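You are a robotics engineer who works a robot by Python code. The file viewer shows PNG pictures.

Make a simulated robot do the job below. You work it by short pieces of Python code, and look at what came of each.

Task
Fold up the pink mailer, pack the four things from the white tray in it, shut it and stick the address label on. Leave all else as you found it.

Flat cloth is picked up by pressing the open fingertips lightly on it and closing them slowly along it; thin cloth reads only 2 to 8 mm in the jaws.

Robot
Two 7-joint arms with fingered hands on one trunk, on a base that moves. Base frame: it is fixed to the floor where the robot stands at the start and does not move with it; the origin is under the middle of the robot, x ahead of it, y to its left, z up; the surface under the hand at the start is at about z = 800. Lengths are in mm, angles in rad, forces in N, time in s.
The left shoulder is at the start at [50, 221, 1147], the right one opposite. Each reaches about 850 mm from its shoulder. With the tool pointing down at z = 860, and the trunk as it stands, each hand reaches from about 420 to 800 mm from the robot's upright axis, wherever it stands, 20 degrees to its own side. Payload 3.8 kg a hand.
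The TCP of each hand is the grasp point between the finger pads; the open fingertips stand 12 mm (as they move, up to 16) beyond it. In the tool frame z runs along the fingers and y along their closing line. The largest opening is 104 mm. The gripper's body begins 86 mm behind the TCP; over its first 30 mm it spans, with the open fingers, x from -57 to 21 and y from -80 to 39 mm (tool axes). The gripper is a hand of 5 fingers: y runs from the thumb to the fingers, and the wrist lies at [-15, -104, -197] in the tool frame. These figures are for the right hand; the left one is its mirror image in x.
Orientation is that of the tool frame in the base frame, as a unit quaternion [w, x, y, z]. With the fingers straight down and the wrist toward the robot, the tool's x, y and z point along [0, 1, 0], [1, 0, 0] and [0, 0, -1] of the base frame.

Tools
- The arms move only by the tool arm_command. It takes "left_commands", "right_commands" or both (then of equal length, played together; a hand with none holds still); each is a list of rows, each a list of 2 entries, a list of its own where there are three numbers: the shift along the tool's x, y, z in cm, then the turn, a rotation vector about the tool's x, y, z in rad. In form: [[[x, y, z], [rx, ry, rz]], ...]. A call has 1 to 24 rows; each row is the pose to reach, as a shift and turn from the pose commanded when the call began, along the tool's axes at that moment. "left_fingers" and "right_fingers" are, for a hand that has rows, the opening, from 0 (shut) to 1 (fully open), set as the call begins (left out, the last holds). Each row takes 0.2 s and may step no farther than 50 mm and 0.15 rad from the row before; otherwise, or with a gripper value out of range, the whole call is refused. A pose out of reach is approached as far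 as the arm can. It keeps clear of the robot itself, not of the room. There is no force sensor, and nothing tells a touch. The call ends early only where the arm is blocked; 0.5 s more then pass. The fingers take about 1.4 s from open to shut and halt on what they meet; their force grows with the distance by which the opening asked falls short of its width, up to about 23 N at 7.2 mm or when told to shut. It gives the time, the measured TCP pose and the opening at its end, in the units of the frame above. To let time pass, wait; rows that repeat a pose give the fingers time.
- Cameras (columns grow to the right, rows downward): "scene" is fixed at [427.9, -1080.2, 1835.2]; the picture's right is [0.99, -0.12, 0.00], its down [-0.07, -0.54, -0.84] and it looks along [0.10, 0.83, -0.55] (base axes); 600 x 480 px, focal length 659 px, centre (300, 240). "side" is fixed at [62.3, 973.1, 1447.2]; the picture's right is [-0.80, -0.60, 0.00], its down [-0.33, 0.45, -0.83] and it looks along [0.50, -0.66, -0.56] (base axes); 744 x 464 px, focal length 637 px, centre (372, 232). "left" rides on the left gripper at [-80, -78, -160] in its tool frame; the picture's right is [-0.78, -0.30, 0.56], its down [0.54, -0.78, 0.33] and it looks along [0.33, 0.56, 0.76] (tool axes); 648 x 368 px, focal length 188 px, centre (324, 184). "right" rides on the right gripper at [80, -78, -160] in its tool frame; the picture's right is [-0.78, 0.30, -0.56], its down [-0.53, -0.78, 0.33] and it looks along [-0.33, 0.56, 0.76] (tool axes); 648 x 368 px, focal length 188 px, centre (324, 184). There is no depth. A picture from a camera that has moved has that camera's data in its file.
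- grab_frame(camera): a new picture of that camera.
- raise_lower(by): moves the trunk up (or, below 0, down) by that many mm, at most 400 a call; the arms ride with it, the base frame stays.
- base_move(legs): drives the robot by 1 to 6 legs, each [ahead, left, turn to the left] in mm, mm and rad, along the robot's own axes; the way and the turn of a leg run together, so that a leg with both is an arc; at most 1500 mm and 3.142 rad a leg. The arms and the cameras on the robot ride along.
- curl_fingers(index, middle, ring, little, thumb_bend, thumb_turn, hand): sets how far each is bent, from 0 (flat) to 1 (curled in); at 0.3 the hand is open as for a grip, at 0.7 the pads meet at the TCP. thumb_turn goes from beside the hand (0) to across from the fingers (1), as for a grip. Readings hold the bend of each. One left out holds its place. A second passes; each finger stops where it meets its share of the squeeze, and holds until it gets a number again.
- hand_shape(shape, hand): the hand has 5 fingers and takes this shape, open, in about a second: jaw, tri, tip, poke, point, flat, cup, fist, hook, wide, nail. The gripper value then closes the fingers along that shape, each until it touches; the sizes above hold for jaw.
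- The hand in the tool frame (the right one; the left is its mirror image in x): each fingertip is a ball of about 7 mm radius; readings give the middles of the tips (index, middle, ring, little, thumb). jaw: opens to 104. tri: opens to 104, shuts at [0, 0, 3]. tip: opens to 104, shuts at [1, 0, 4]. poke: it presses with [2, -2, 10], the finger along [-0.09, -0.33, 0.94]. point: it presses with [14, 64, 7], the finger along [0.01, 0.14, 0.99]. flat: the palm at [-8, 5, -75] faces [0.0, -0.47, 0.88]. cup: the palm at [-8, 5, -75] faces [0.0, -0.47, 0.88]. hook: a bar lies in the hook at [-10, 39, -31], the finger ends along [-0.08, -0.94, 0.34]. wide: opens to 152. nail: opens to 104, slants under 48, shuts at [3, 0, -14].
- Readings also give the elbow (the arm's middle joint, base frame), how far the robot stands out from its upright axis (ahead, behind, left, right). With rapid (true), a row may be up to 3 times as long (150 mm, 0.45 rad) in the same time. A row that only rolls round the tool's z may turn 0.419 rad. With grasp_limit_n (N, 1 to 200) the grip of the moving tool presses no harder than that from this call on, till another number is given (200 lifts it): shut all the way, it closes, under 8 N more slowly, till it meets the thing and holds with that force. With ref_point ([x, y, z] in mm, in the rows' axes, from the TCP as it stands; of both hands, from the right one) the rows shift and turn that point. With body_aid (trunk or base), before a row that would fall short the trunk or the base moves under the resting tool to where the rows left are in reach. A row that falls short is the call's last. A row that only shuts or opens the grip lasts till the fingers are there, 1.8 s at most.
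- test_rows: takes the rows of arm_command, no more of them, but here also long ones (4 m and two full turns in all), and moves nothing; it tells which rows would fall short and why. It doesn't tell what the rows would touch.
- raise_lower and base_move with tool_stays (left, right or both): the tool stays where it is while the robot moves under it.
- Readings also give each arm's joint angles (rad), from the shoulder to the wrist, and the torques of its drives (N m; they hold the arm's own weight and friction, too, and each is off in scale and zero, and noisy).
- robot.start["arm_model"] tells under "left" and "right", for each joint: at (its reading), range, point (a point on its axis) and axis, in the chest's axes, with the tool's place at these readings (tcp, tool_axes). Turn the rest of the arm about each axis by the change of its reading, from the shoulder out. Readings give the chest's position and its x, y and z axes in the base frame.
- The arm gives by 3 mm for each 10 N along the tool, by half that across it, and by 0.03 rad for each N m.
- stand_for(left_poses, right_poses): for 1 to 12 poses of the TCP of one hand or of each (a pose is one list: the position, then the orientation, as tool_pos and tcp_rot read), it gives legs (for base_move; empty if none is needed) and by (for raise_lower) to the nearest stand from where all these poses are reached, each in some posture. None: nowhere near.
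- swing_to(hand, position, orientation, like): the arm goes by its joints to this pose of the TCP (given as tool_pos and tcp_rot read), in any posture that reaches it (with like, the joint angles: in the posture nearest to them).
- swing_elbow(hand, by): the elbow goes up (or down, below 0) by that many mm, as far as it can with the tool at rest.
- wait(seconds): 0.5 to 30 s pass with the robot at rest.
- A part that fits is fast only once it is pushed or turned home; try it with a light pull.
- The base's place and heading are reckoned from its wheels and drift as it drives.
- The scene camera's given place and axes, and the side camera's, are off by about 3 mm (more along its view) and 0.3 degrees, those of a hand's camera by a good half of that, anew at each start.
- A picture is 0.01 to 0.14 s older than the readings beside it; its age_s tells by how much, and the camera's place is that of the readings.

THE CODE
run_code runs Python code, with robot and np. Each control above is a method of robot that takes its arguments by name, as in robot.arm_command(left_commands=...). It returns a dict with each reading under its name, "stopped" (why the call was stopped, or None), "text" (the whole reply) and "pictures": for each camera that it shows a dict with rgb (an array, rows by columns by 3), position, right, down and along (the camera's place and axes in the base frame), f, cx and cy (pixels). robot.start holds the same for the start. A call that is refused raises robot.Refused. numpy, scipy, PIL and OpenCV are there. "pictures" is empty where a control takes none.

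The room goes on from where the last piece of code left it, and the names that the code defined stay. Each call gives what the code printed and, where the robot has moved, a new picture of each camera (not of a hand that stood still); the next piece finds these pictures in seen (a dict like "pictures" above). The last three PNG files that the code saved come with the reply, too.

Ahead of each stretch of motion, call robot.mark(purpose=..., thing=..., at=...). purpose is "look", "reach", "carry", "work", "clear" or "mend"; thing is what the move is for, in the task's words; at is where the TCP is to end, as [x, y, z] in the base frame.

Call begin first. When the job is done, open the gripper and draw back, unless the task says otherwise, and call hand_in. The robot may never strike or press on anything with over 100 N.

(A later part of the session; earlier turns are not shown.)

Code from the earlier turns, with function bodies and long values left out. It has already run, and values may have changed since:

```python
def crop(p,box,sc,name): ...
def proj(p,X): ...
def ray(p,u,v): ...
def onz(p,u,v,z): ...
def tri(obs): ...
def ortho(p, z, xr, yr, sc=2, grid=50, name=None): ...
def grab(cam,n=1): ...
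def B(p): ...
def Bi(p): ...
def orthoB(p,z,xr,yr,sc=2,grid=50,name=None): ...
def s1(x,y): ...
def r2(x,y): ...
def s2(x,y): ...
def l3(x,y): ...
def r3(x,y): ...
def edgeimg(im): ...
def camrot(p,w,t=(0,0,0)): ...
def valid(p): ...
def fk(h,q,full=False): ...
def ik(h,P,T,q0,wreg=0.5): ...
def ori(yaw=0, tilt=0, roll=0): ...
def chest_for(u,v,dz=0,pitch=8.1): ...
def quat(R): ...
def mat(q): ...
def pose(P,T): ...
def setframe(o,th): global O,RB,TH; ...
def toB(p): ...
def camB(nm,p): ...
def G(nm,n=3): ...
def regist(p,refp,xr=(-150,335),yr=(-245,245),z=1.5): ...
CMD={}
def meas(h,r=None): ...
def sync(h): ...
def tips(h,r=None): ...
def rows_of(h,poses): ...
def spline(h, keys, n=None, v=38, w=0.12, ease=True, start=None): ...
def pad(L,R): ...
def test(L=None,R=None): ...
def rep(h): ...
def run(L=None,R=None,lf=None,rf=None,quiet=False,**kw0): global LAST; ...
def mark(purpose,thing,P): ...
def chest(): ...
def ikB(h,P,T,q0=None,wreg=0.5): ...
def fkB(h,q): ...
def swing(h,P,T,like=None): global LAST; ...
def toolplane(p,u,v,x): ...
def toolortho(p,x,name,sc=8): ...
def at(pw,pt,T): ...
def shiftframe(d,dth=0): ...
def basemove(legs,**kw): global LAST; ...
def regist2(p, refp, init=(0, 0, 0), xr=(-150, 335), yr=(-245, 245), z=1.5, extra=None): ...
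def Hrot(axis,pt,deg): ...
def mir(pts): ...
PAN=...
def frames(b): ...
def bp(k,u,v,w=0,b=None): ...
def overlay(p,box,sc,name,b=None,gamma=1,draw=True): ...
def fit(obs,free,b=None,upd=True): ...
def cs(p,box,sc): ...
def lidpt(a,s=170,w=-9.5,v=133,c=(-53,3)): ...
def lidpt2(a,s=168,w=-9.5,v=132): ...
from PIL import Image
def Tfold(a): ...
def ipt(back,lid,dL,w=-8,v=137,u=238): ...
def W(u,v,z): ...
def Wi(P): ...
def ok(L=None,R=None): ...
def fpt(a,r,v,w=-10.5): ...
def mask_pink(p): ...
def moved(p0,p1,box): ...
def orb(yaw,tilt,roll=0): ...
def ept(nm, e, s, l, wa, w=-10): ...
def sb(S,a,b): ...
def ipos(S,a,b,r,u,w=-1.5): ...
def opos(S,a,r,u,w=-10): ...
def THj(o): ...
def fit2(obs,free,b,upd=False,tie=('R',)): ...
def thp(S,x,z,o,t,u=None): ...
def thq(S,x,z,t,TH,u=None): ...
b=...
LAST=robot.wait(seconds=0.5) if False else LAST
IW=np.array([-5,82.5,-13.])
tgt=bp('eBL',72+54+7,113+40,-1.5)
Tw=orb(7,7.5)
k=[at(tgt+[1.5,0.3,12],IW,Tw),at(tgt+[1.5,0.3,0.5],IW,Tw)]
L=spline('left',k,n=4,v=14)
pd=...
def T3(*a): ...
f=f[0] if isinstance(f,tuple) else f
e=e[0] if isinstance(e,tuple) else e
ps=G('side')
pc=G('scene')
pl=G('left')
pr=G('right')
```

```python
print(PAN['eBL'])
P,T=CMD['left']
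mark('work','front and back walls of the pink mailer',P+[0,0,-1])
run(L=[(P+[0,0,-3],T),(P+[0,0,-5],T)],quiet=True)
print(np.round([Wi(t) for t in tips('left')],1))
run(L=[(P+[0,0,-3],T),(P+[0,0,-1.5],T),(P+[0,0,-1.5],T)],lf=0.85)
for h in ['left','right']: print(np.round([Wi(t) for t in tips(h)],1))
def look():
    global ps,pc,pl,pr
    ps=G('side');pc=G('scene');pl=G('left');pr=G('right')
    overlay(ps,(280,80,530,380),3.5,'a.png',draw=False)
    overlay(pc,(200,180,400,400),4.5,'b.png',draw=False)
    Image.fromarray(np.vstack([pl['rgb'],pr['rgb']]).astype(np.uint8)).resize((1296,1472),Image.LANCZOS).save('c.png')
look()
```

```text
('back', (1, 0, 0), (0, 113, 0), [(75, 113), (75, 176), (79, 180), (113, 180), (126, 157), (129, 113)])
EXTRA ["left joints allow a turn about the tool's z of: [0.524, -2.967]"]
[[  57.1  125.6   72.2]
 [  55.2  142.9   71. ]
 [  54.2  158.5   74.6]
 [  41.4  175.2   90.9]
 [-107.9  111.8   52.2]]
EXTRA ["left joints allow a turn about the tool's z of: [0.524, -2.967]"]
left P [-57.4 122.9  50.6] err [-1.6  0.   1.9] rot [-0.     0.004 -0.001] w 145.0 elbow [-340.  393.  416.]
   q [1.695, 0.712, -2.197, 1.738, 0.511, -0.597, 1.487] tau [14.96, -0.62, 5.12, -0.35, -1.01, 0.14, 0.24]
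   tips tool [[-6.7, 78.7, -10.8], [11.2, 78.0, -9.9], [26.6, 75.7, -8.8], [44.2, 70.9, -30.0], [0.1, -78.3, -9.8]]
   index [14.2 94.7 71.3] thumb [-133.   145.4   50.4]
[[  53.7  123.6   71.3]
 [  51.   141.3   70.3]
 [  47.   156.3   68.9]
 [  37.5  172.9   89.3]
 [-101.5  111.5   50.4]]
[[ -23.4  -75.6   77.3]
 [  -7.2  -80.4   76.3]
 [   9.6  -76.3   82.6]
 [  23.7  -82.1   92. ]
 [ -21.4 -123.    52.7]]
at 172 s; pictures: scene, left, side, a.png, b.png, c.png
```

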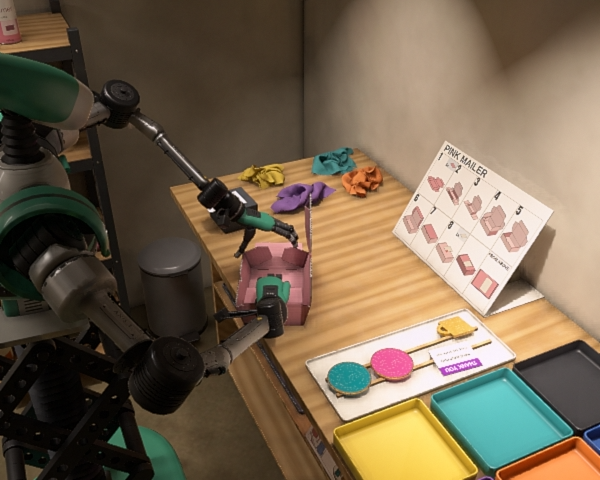

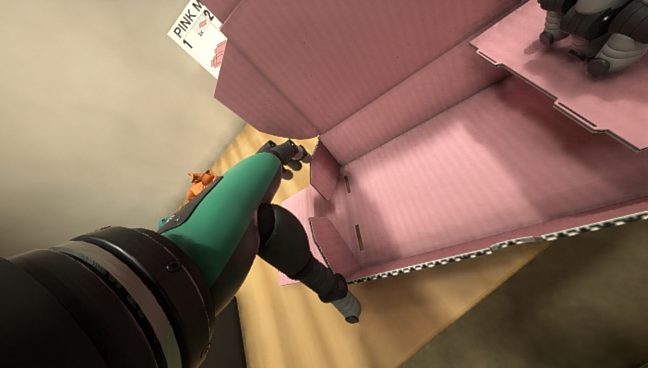

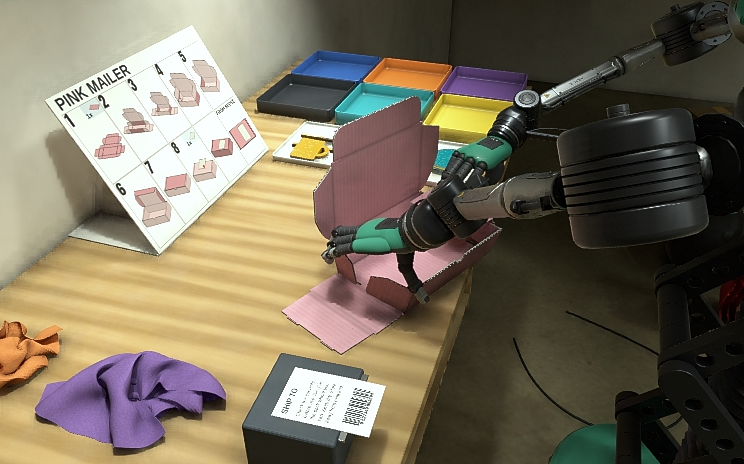

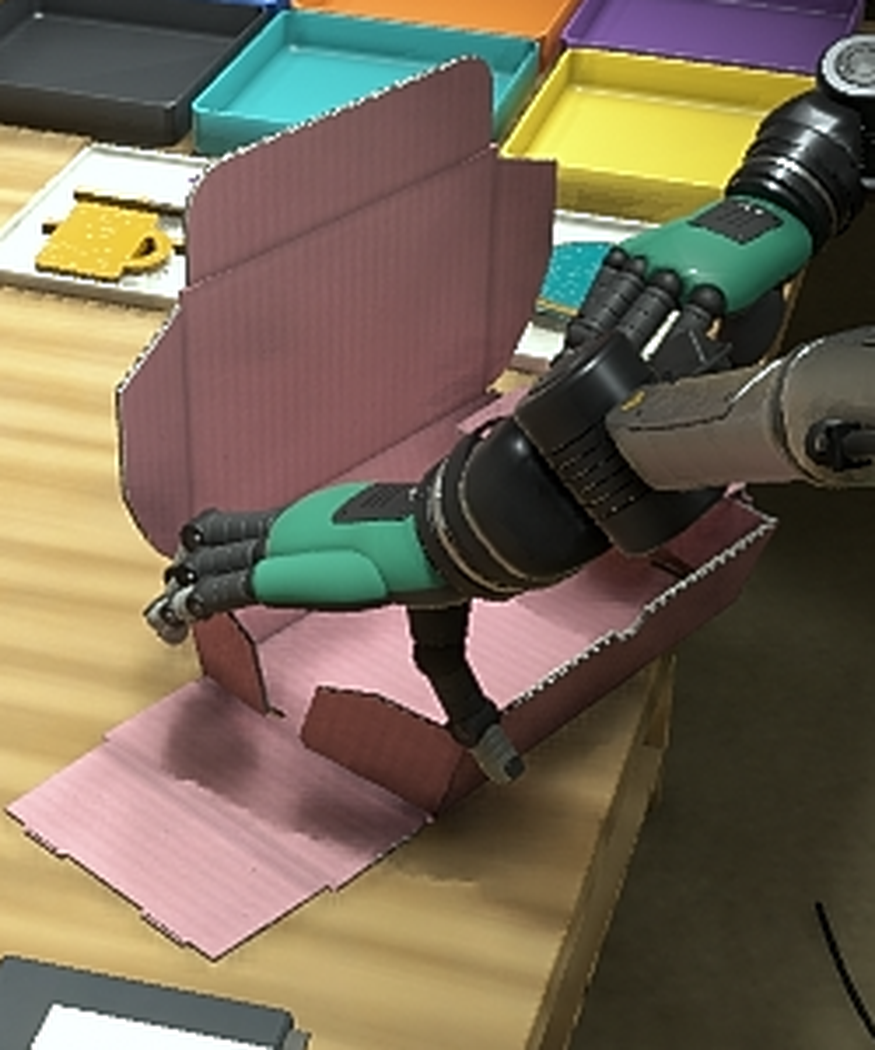

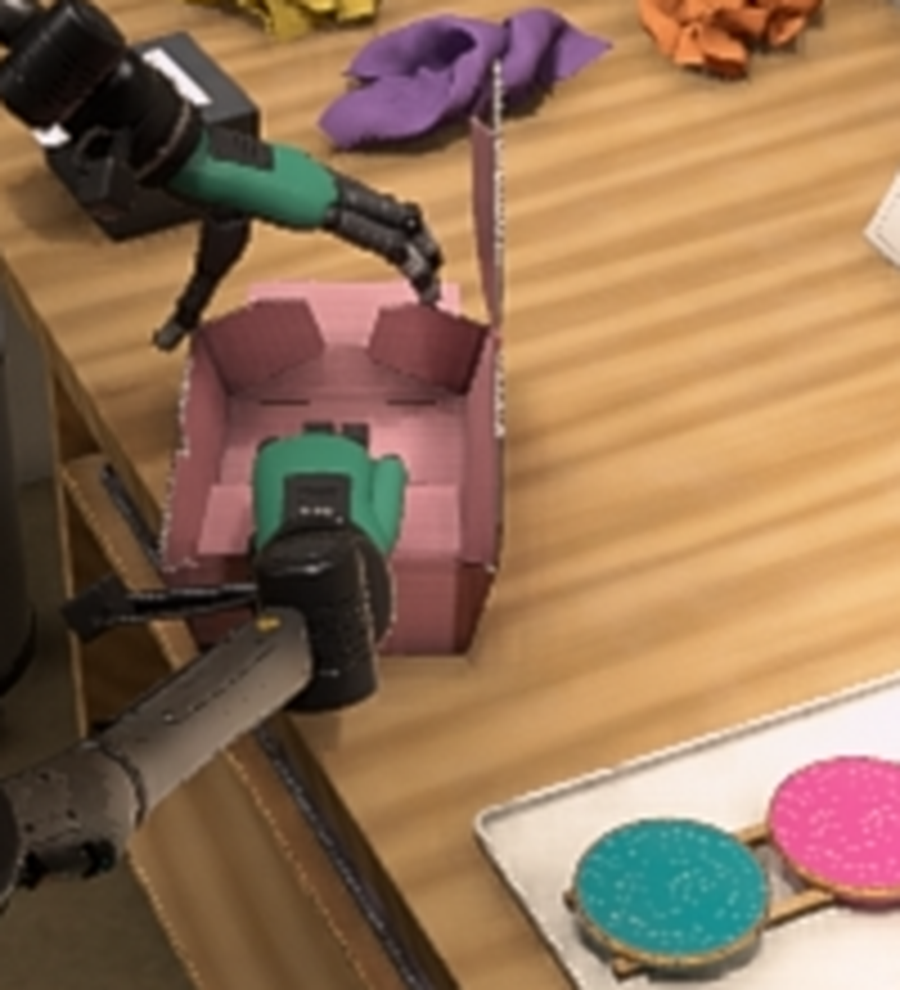

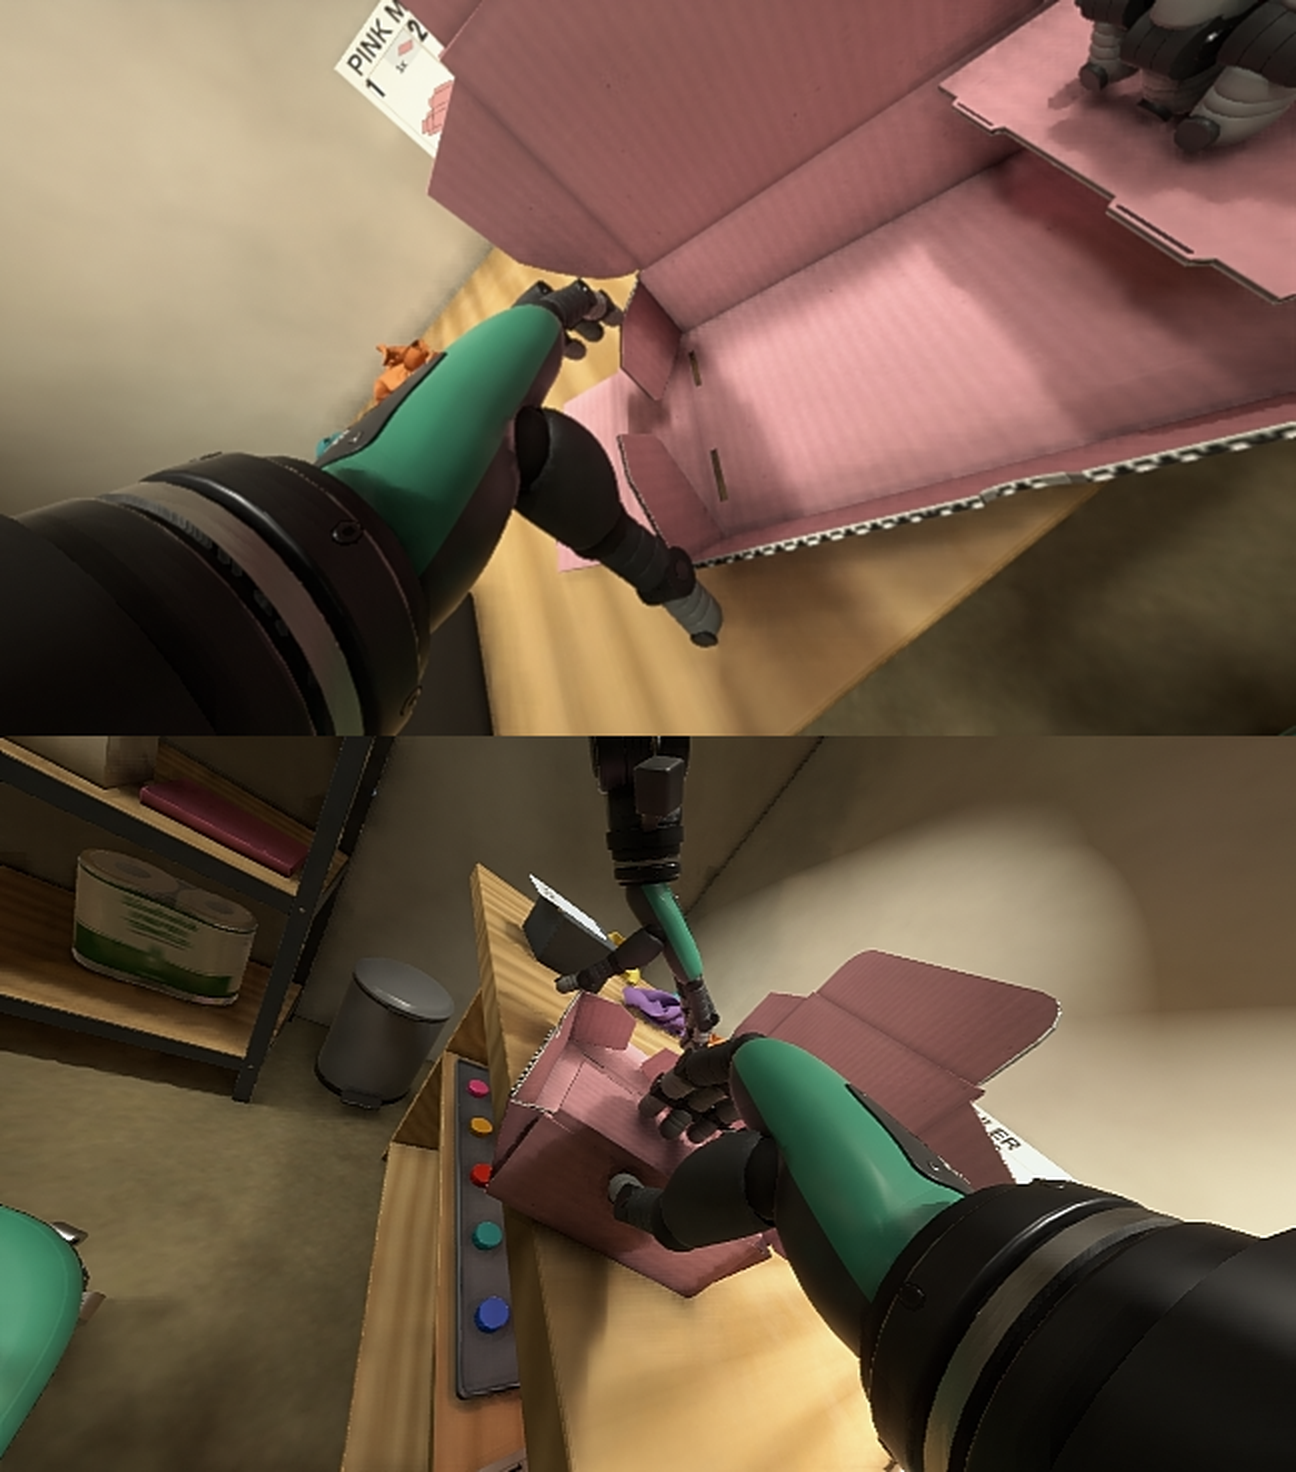

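```python
LAST=robot.wait(seconds=0.5)
rep('left');rep('right')
for h in ['left','right']: print(np.round([Wi(t) for t in tips(h)],1))
print(LAST['text'])
look()
overlay(pc,(225,230,325,335),9,'b.png',draw=False)
overlay(ps,(300,210,510,360),5,'a.png',draw=False)
```

```text
left P [-57.4 122.9  50.6] err [-1.6  0.   1.9] rot [-0.001  0.001 -0.001] w 143.3 elbow [-343.  393.  413.]
   q [1.693, 0.712, -2.197, 1.738, 0.51, -0.597, 1.489] tau [14.87, -0.68, 5.08, -0.37, -0.93, 0.15, 0.21]
   tips tool [[-5.6, 77.5, -9.9], [10.3, 77.2, -8.8], [27.1, 73.8, -8.7], [43.9, 69.9, -29.2], [0.8, -77.2, -9.4]]
   index [13.5 96.1 70.5] thumb [-131.7  145.8   49.9]
right P [-145.7  -93.8   60.5] err [-1.6 -1.3  2. ] rot [ 0.002 -0.004  0.001] w 37.3 elbow [-454. -458.  294.]
   q [0.778, 1.019, -1.215, 1.742, -0.784, 0.421, 1.698] tau [11.42, 5.04, 7.8, 3.1, 0.22, 0.08, 0.18]
   tips tool [[5.3, 40.7, 4.3], [-10.9, 36.0, 2.8], [-27.7, 42.7, -0.5], [-41.8, 42.4, -11.5], [3.5, -12.6, 1.8]]
   index [-135.8  -57.5   77.2] thumb [-152.9 -101.6   52.6]
[[  52.5  124.5   70.5]
 [  50.4  140.3   69.3]
 [  45.   156.6   68.8]
 [  36.5  172.5   88.6]
 [-100.5  112.3   49.9]]
[[ -23.4  -75.7   77.2]
 [  -7.2  -80.5   76.2]
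 [   9.6  -76.4   82.5]
 [  23.7  -82.2   91.9]
 [ -21.4 -123.1   52.6]]
time_s: 172.1
left_tool_pos: [507.2, 360.2, 850.6]
left_tcp_rot: [0.046, 0.697, 0.714, 0.046]
left_gripper_width: 143.3
left_shape: wide
left_bend: [0.19, 0.2, 0.2, 0.12, 0.0, 1.0]
left_fingertips: [[-5.6, 77.5, -9.9], [10.3, 77.2, -8.8], [27.1, 73.8, -8.7], [43.9, 69.9, -29.2], [0.8, -77.2, -9.4]]
left_joint angles: [1.693, 0.712, -2.197, 1.738, 0.51, -0.597, 1.489]
left_joint torques: [14.87, -0.68, 5.08, -0.37, -0.93, 0.15, 0.21]
left_elbow: [152.3, 529.5, 1213.0]
right_tool_pos: [489.7, 126.8, 860.5]
right_tcp_rot: [0.014, 0.046, 0.964, 0.26]
right_gripper_width: 37.3
right_shape: fingers
right_bend: [0.44, 0.48, 0.44, 0.45, 0.66, 0.99]
right_fingertips: [[5.3, 40.7, 4.3], [-10.9, 36.0, 2.8], [-27.7, 42.7, -0.5], [-41.8, 42.4, -11.5], [3.5, -12.6, 1.8]]
right_joint angles: [0.778, 1.019, -1.215, 1.742, -0.784, 0.421, 1.698]
right_joint torques: [11.42, 5.04, 7.8, 3.1, 0.22, 0.08, 0.18]
right_elbow: [307.8, -314.1, 1094.4]
trunk travel left (down, up): [-295.0, 161.0]
robot x, y, heading: [21.1, 75.5, 0.315]
stands out: [641.0, 371.0, 473.0, 529.0]
chest position: [11.2, 67.8, 1223.7]
chest axes: [[0.9488, 0.3081, -0.07], [-0.3088, 0.9511, 0.0], [0.0666, 0.0216, 0.9975]]
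at 172 s; pictures: scene, side, c.png, b.png, a.png
```

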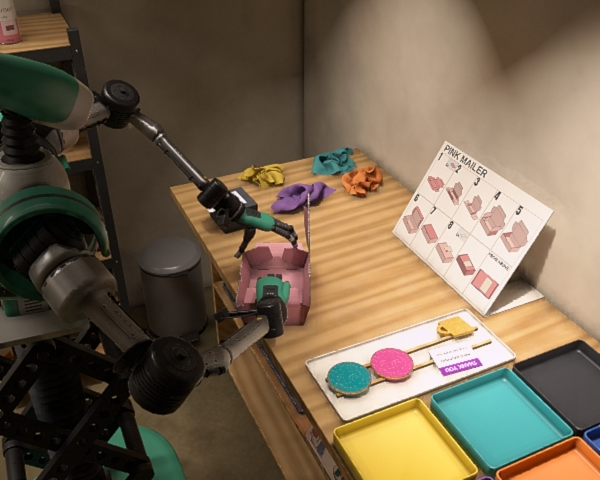

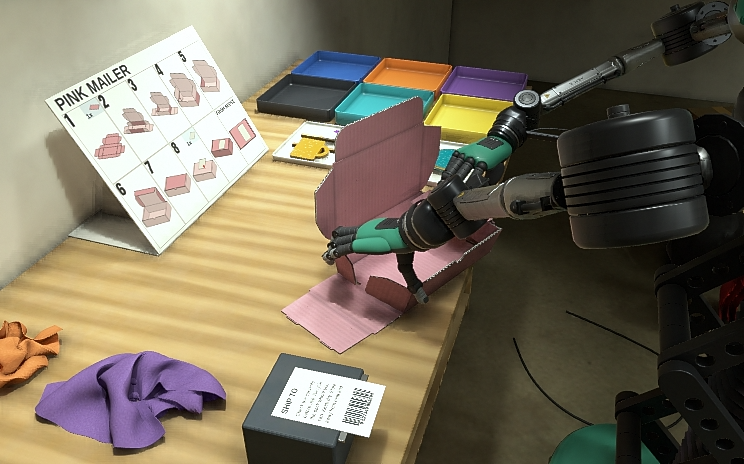

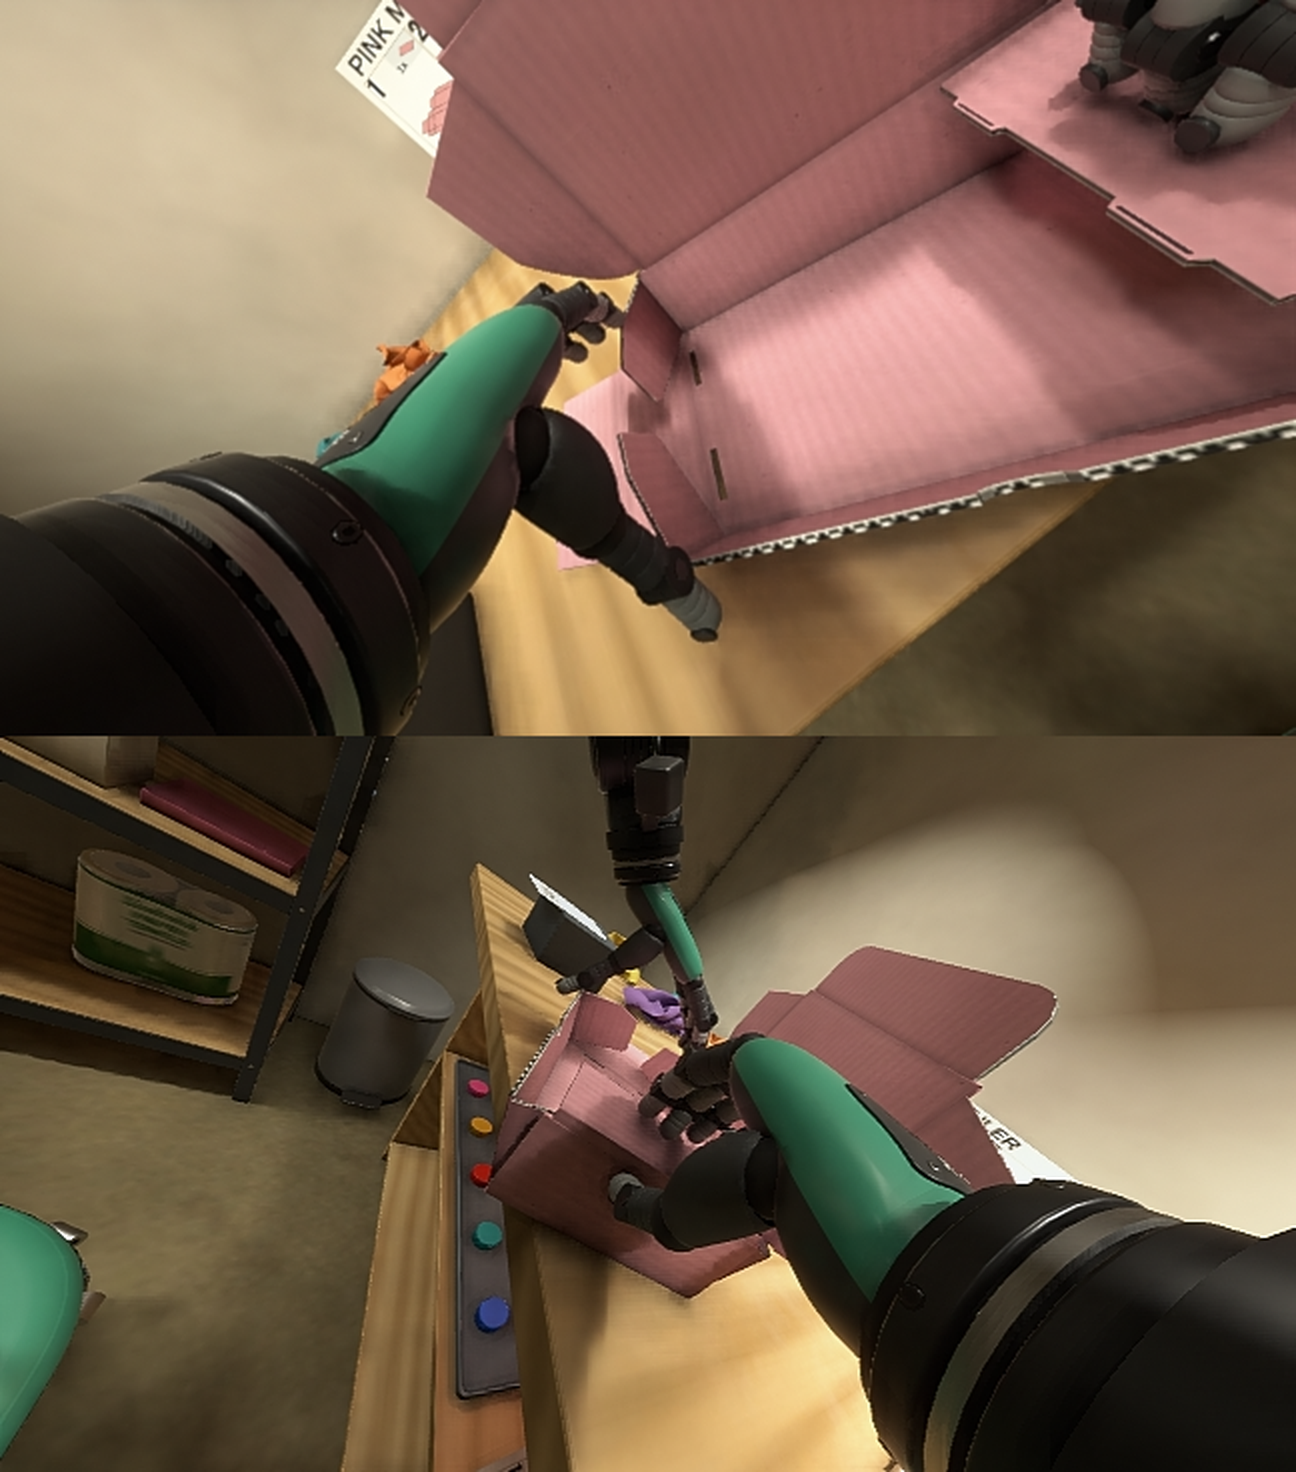

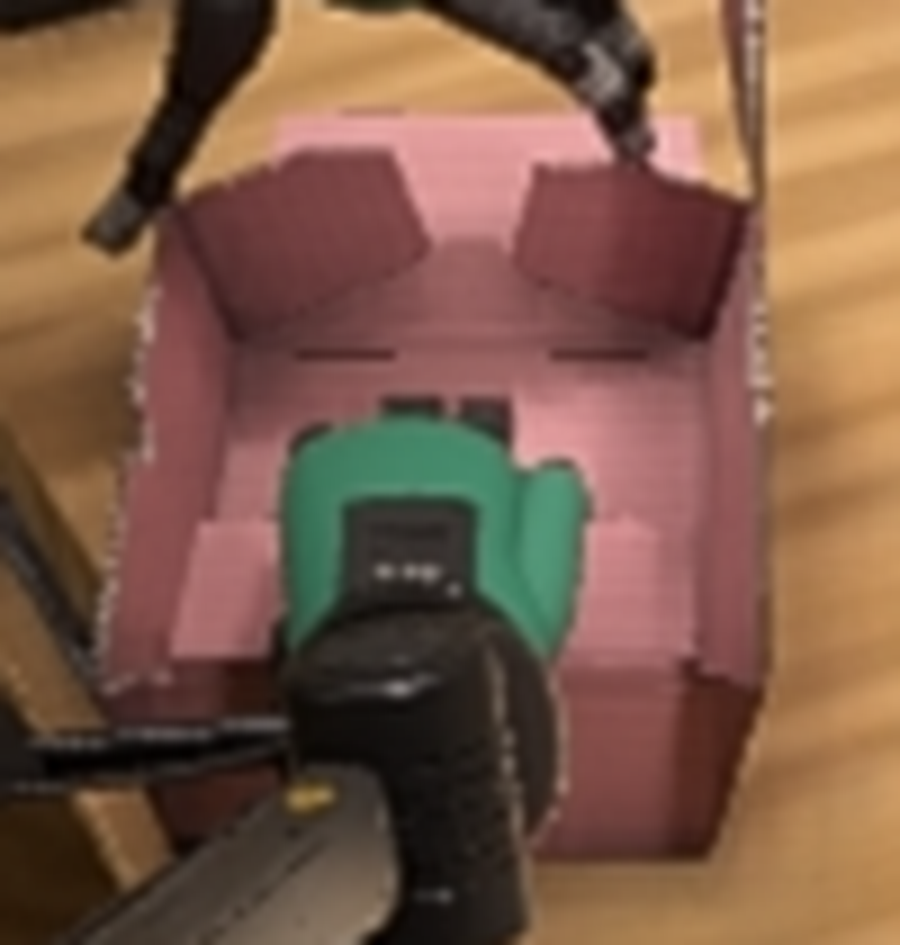

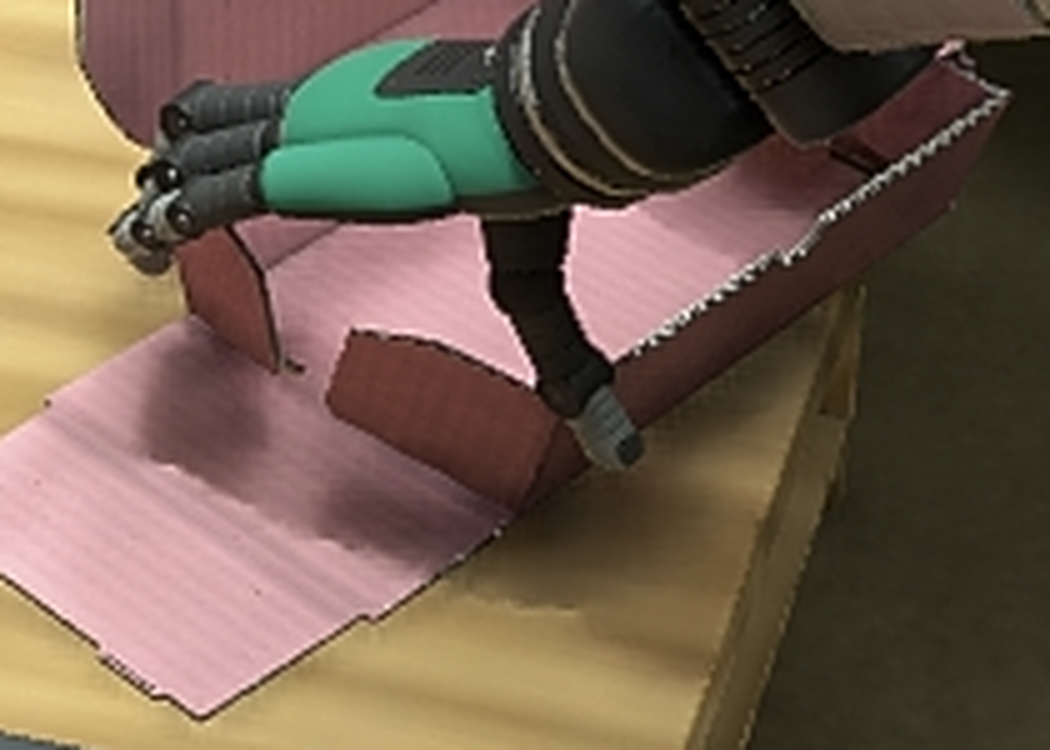

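```python
mark('work','right inner wall of the pink mailer',CMD['right'][0])
LAST=robot.curl_fingers(index=0.35,middle=0.35,ring=0.35,little=0.35,hand='right')
rep('left');rep('right')
for h in ['left','right']: print(np.round([Wi(t) for t in tips(h)],1))
def look2():
    look()
    overlay(pc,(225,230,325,335),9,'b.png',draw=False)
    overlay(ps,(300,150,510,360),4.5,'a.png',draw=False)
look2()
```

```text
left P [-57.  122.9  50.8] err [-1.2 -0.   2.1] rot [-0.003  0.    -0.001] w 141.3 elbow [-343.  393.  413.]
   q [1.693, 0.714, -2.196, 1.738, 0.506, -0.597, 1.491] tau [14.57, -1.4, 5.05, -0.75, -0.74, 0.15, 0.13]
   tips tool [[-6.4, 75.9, -8.3], [10.6, 75.8, -8.5], [26.7, 72.2, -6.7], [44.6, 69.4, -28.1], [1.0, -73.7, -8.3]]
   index [12.3 95.7 69. ] thumb [-127.8  144.9   49.4]
right P [-145.8  -94.1   60.7] err [-1.7 -1.6  2.2] rot [ 0.    -0.002  0.002] w 46.3 elbow [-454. -458.  294.]
   q [0.778, 1.019, -1.216, 1.74, -0.784, 0.421, 1.698] tau [12.14, 4.12, 10.02, 3.64, 0.53, -0.04, 0.11]
   tips tool [[3.9, 49.2, 4.8], [-11.7, 51.9, 3.8], [-27.2, 53.7, -0.7], [-42.0, 51.4, -16.5], [3.5, -12.6, 1.8]]
   index [-131.6  -51.3   81.2] thumb [-153.  -101.9   52.8]
[[ 51.6 123.7  69. ]
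 [ 49.4 140.6  69.1]
 [ 44.1 156.2  66.8]
 [ 36.4 173.3  87.6]
 [-96.5 113.1  49.4]]
[[ -21.9  -68.4   81.2]
 [  -6.3  -66.5   83.4]
 [   9.1  -67.2   88.2]
 [  23.9  -77.1  100.8]
 [ -21.4 -123.4   52.8]]
at 173 s; pictures: scene, right, side, c.png, b.png, a.png
```

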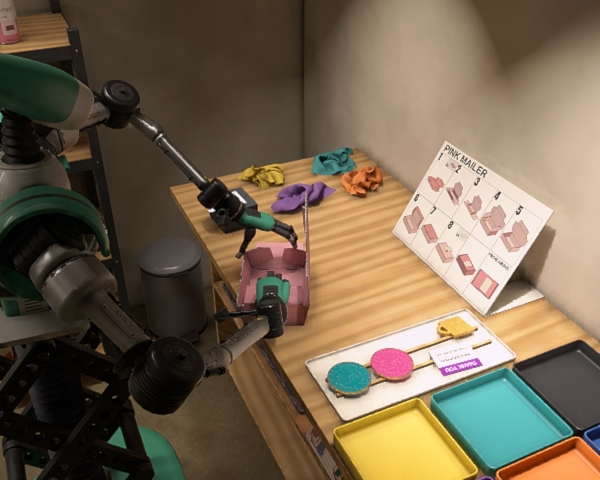

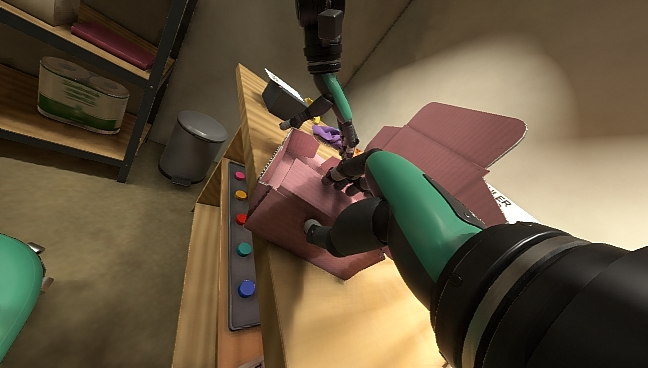

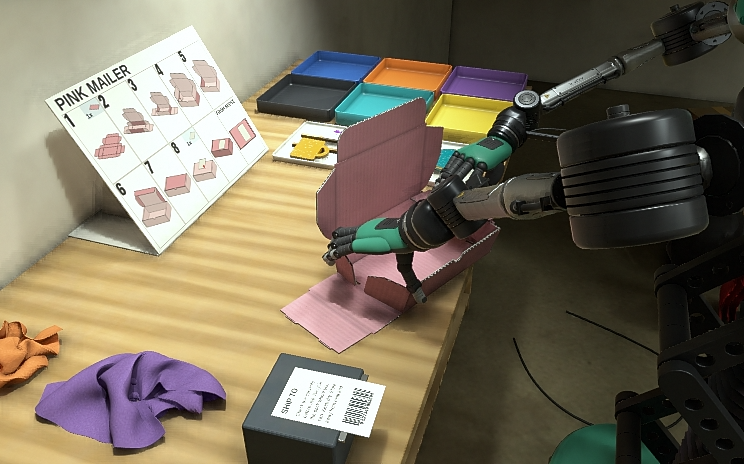

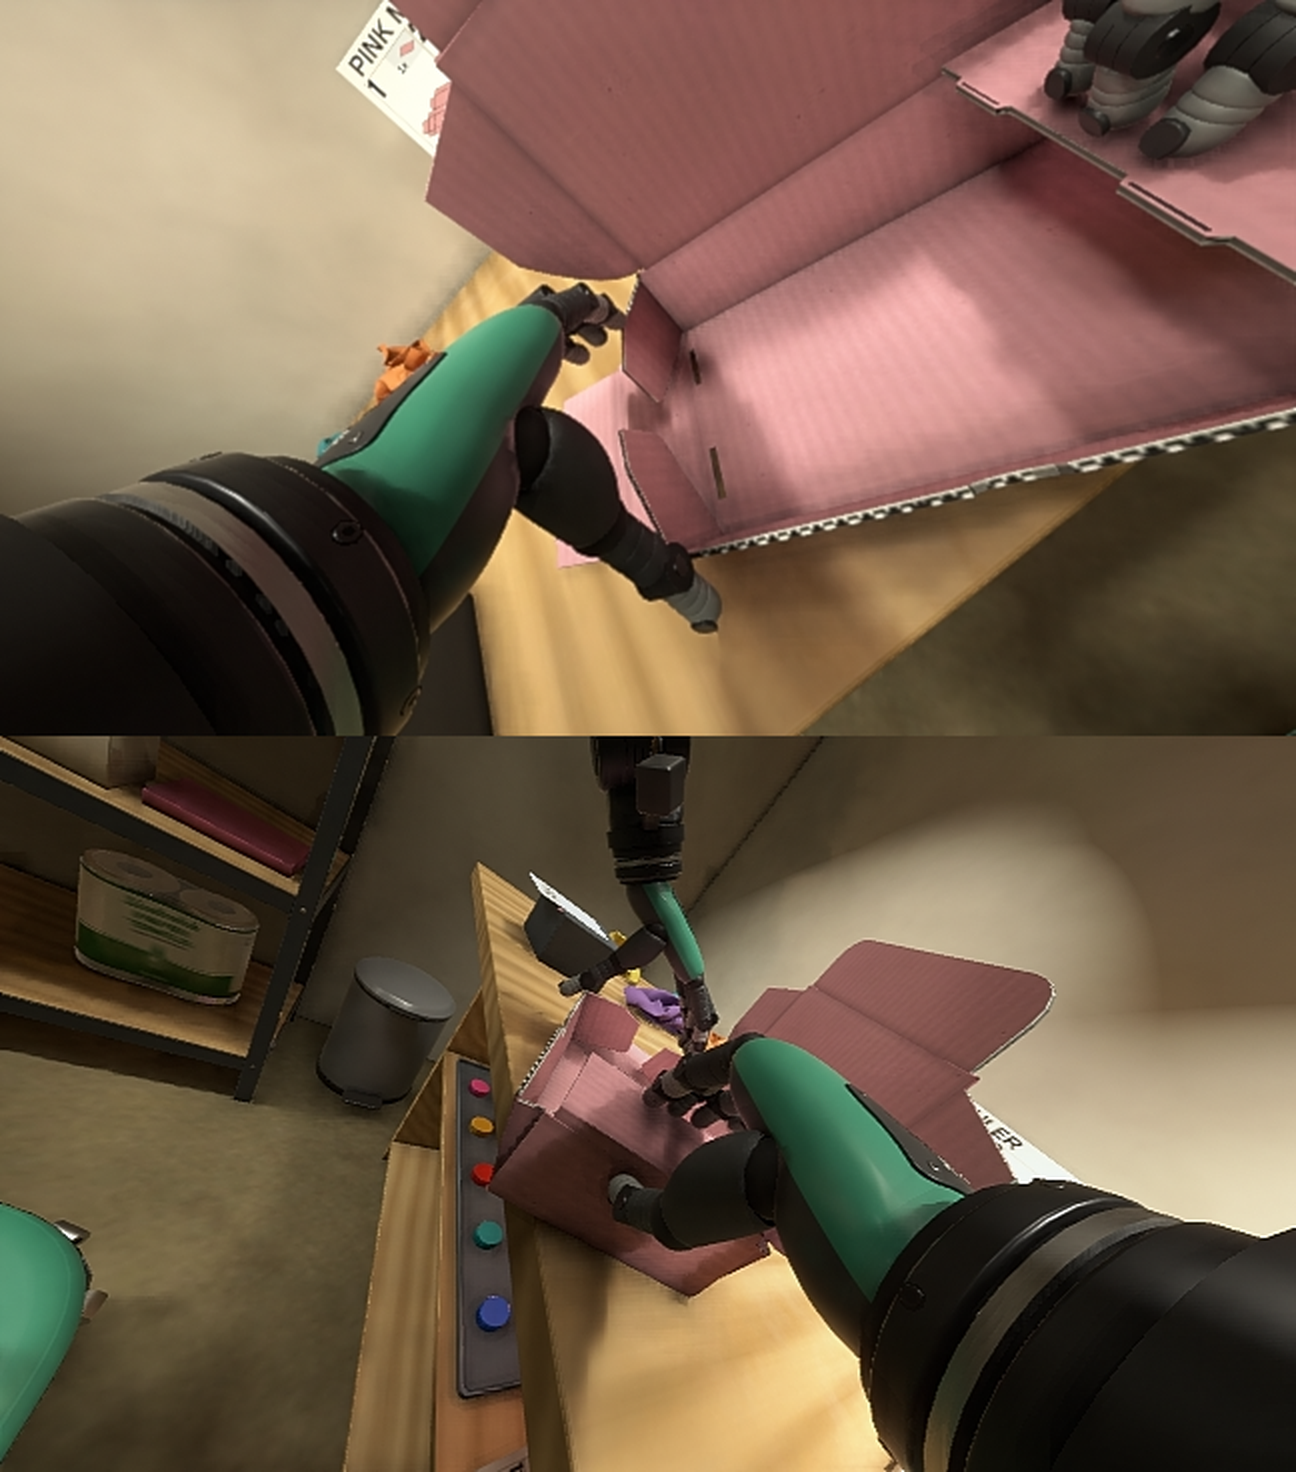

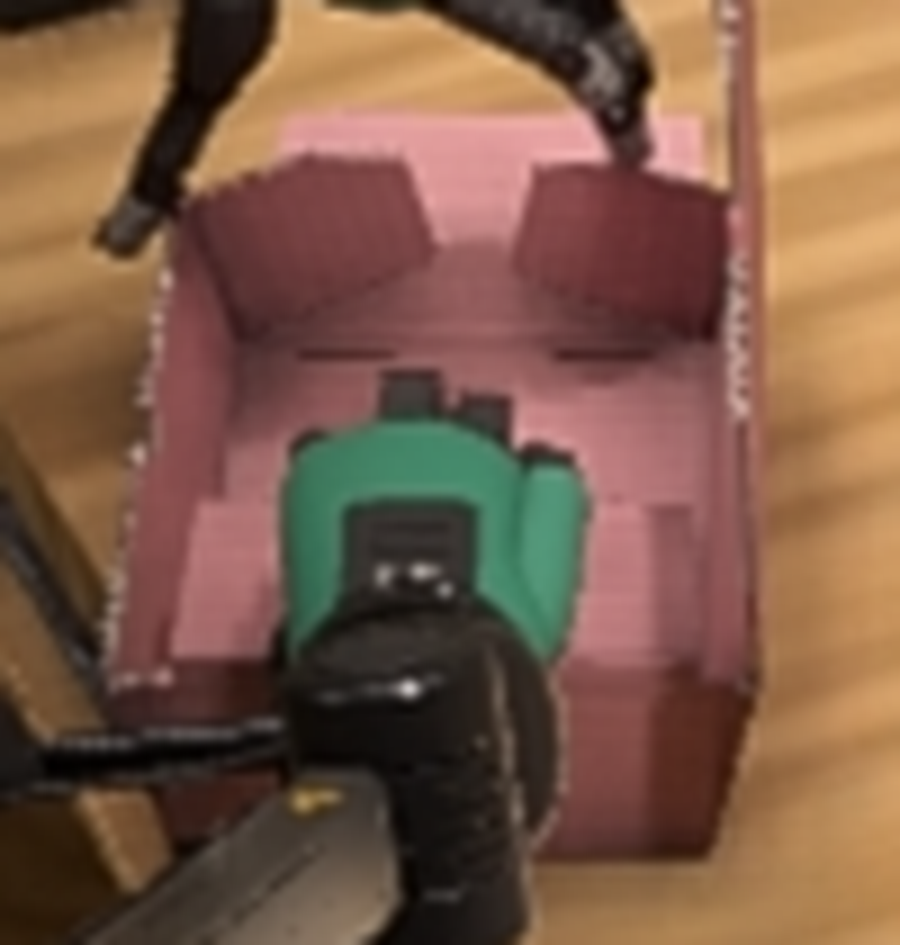

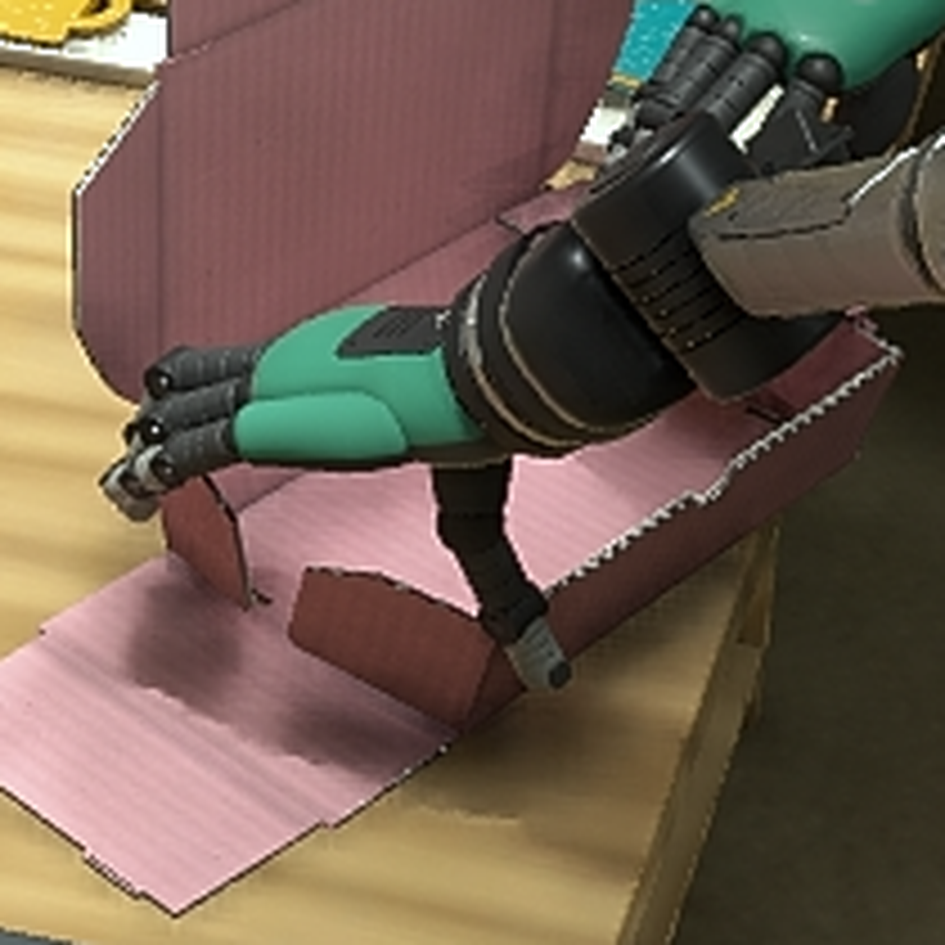

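```python
P,T=CMD['left']
mark('work','front and back walls of the pink mailer',P+[0,0,2])
run(L=[(P+[0,0,2*k/10],T) for k in range(1,11)],lf=0.68)
for h in ['left','right']: print(np.round([Wi(t) for t in tips(h)],1))
look2()
```

```text
EXTRA ["left joints allow a turn about the tool's z of: [0.524, -2.967]"]
left P [-56.8 122.7  49.8] err [-1.  -0.2 -0.9] rot [-0.004  0.002 -0.001] w 141.3 elbow [-341.  393.  417.]
   q [1.695, 0.712, -2.196, 1.738, 0.511, -0.597, 1.487] tau [15.37, -0.95, 5.28, -0.58, -0.81, 0.18, 0.18]
   tips tool [[-6.1, 74.7, -10.2], [10.6, 75.8, -8.5], [26.7, 72.2, -6.7], [44.6, 69.4, -28.1], [0.9, -73.7, -7.2]]
   index [11.2 96.3 69.6] thumb [-127.5  144.6   47.4]
[[ 50.3 123.8  69.6]
 [ 49.6 140.5  68. ]
 [ 44.4 156.1  65.7]
 [ 36.7 173.3  86.5]
 [-96.2 112.9  47.4]]
[[ -24.   -68.9   80.4]
 [  -6.2  -66.4   83.3]
 [   9.3  -67.1   88.1]
 [  24.1  -77.   100.7]
 [ -21.2 -123.3   52.7]]
at 176 s; pictures: scene, side, c.png, b.png, a.png
```

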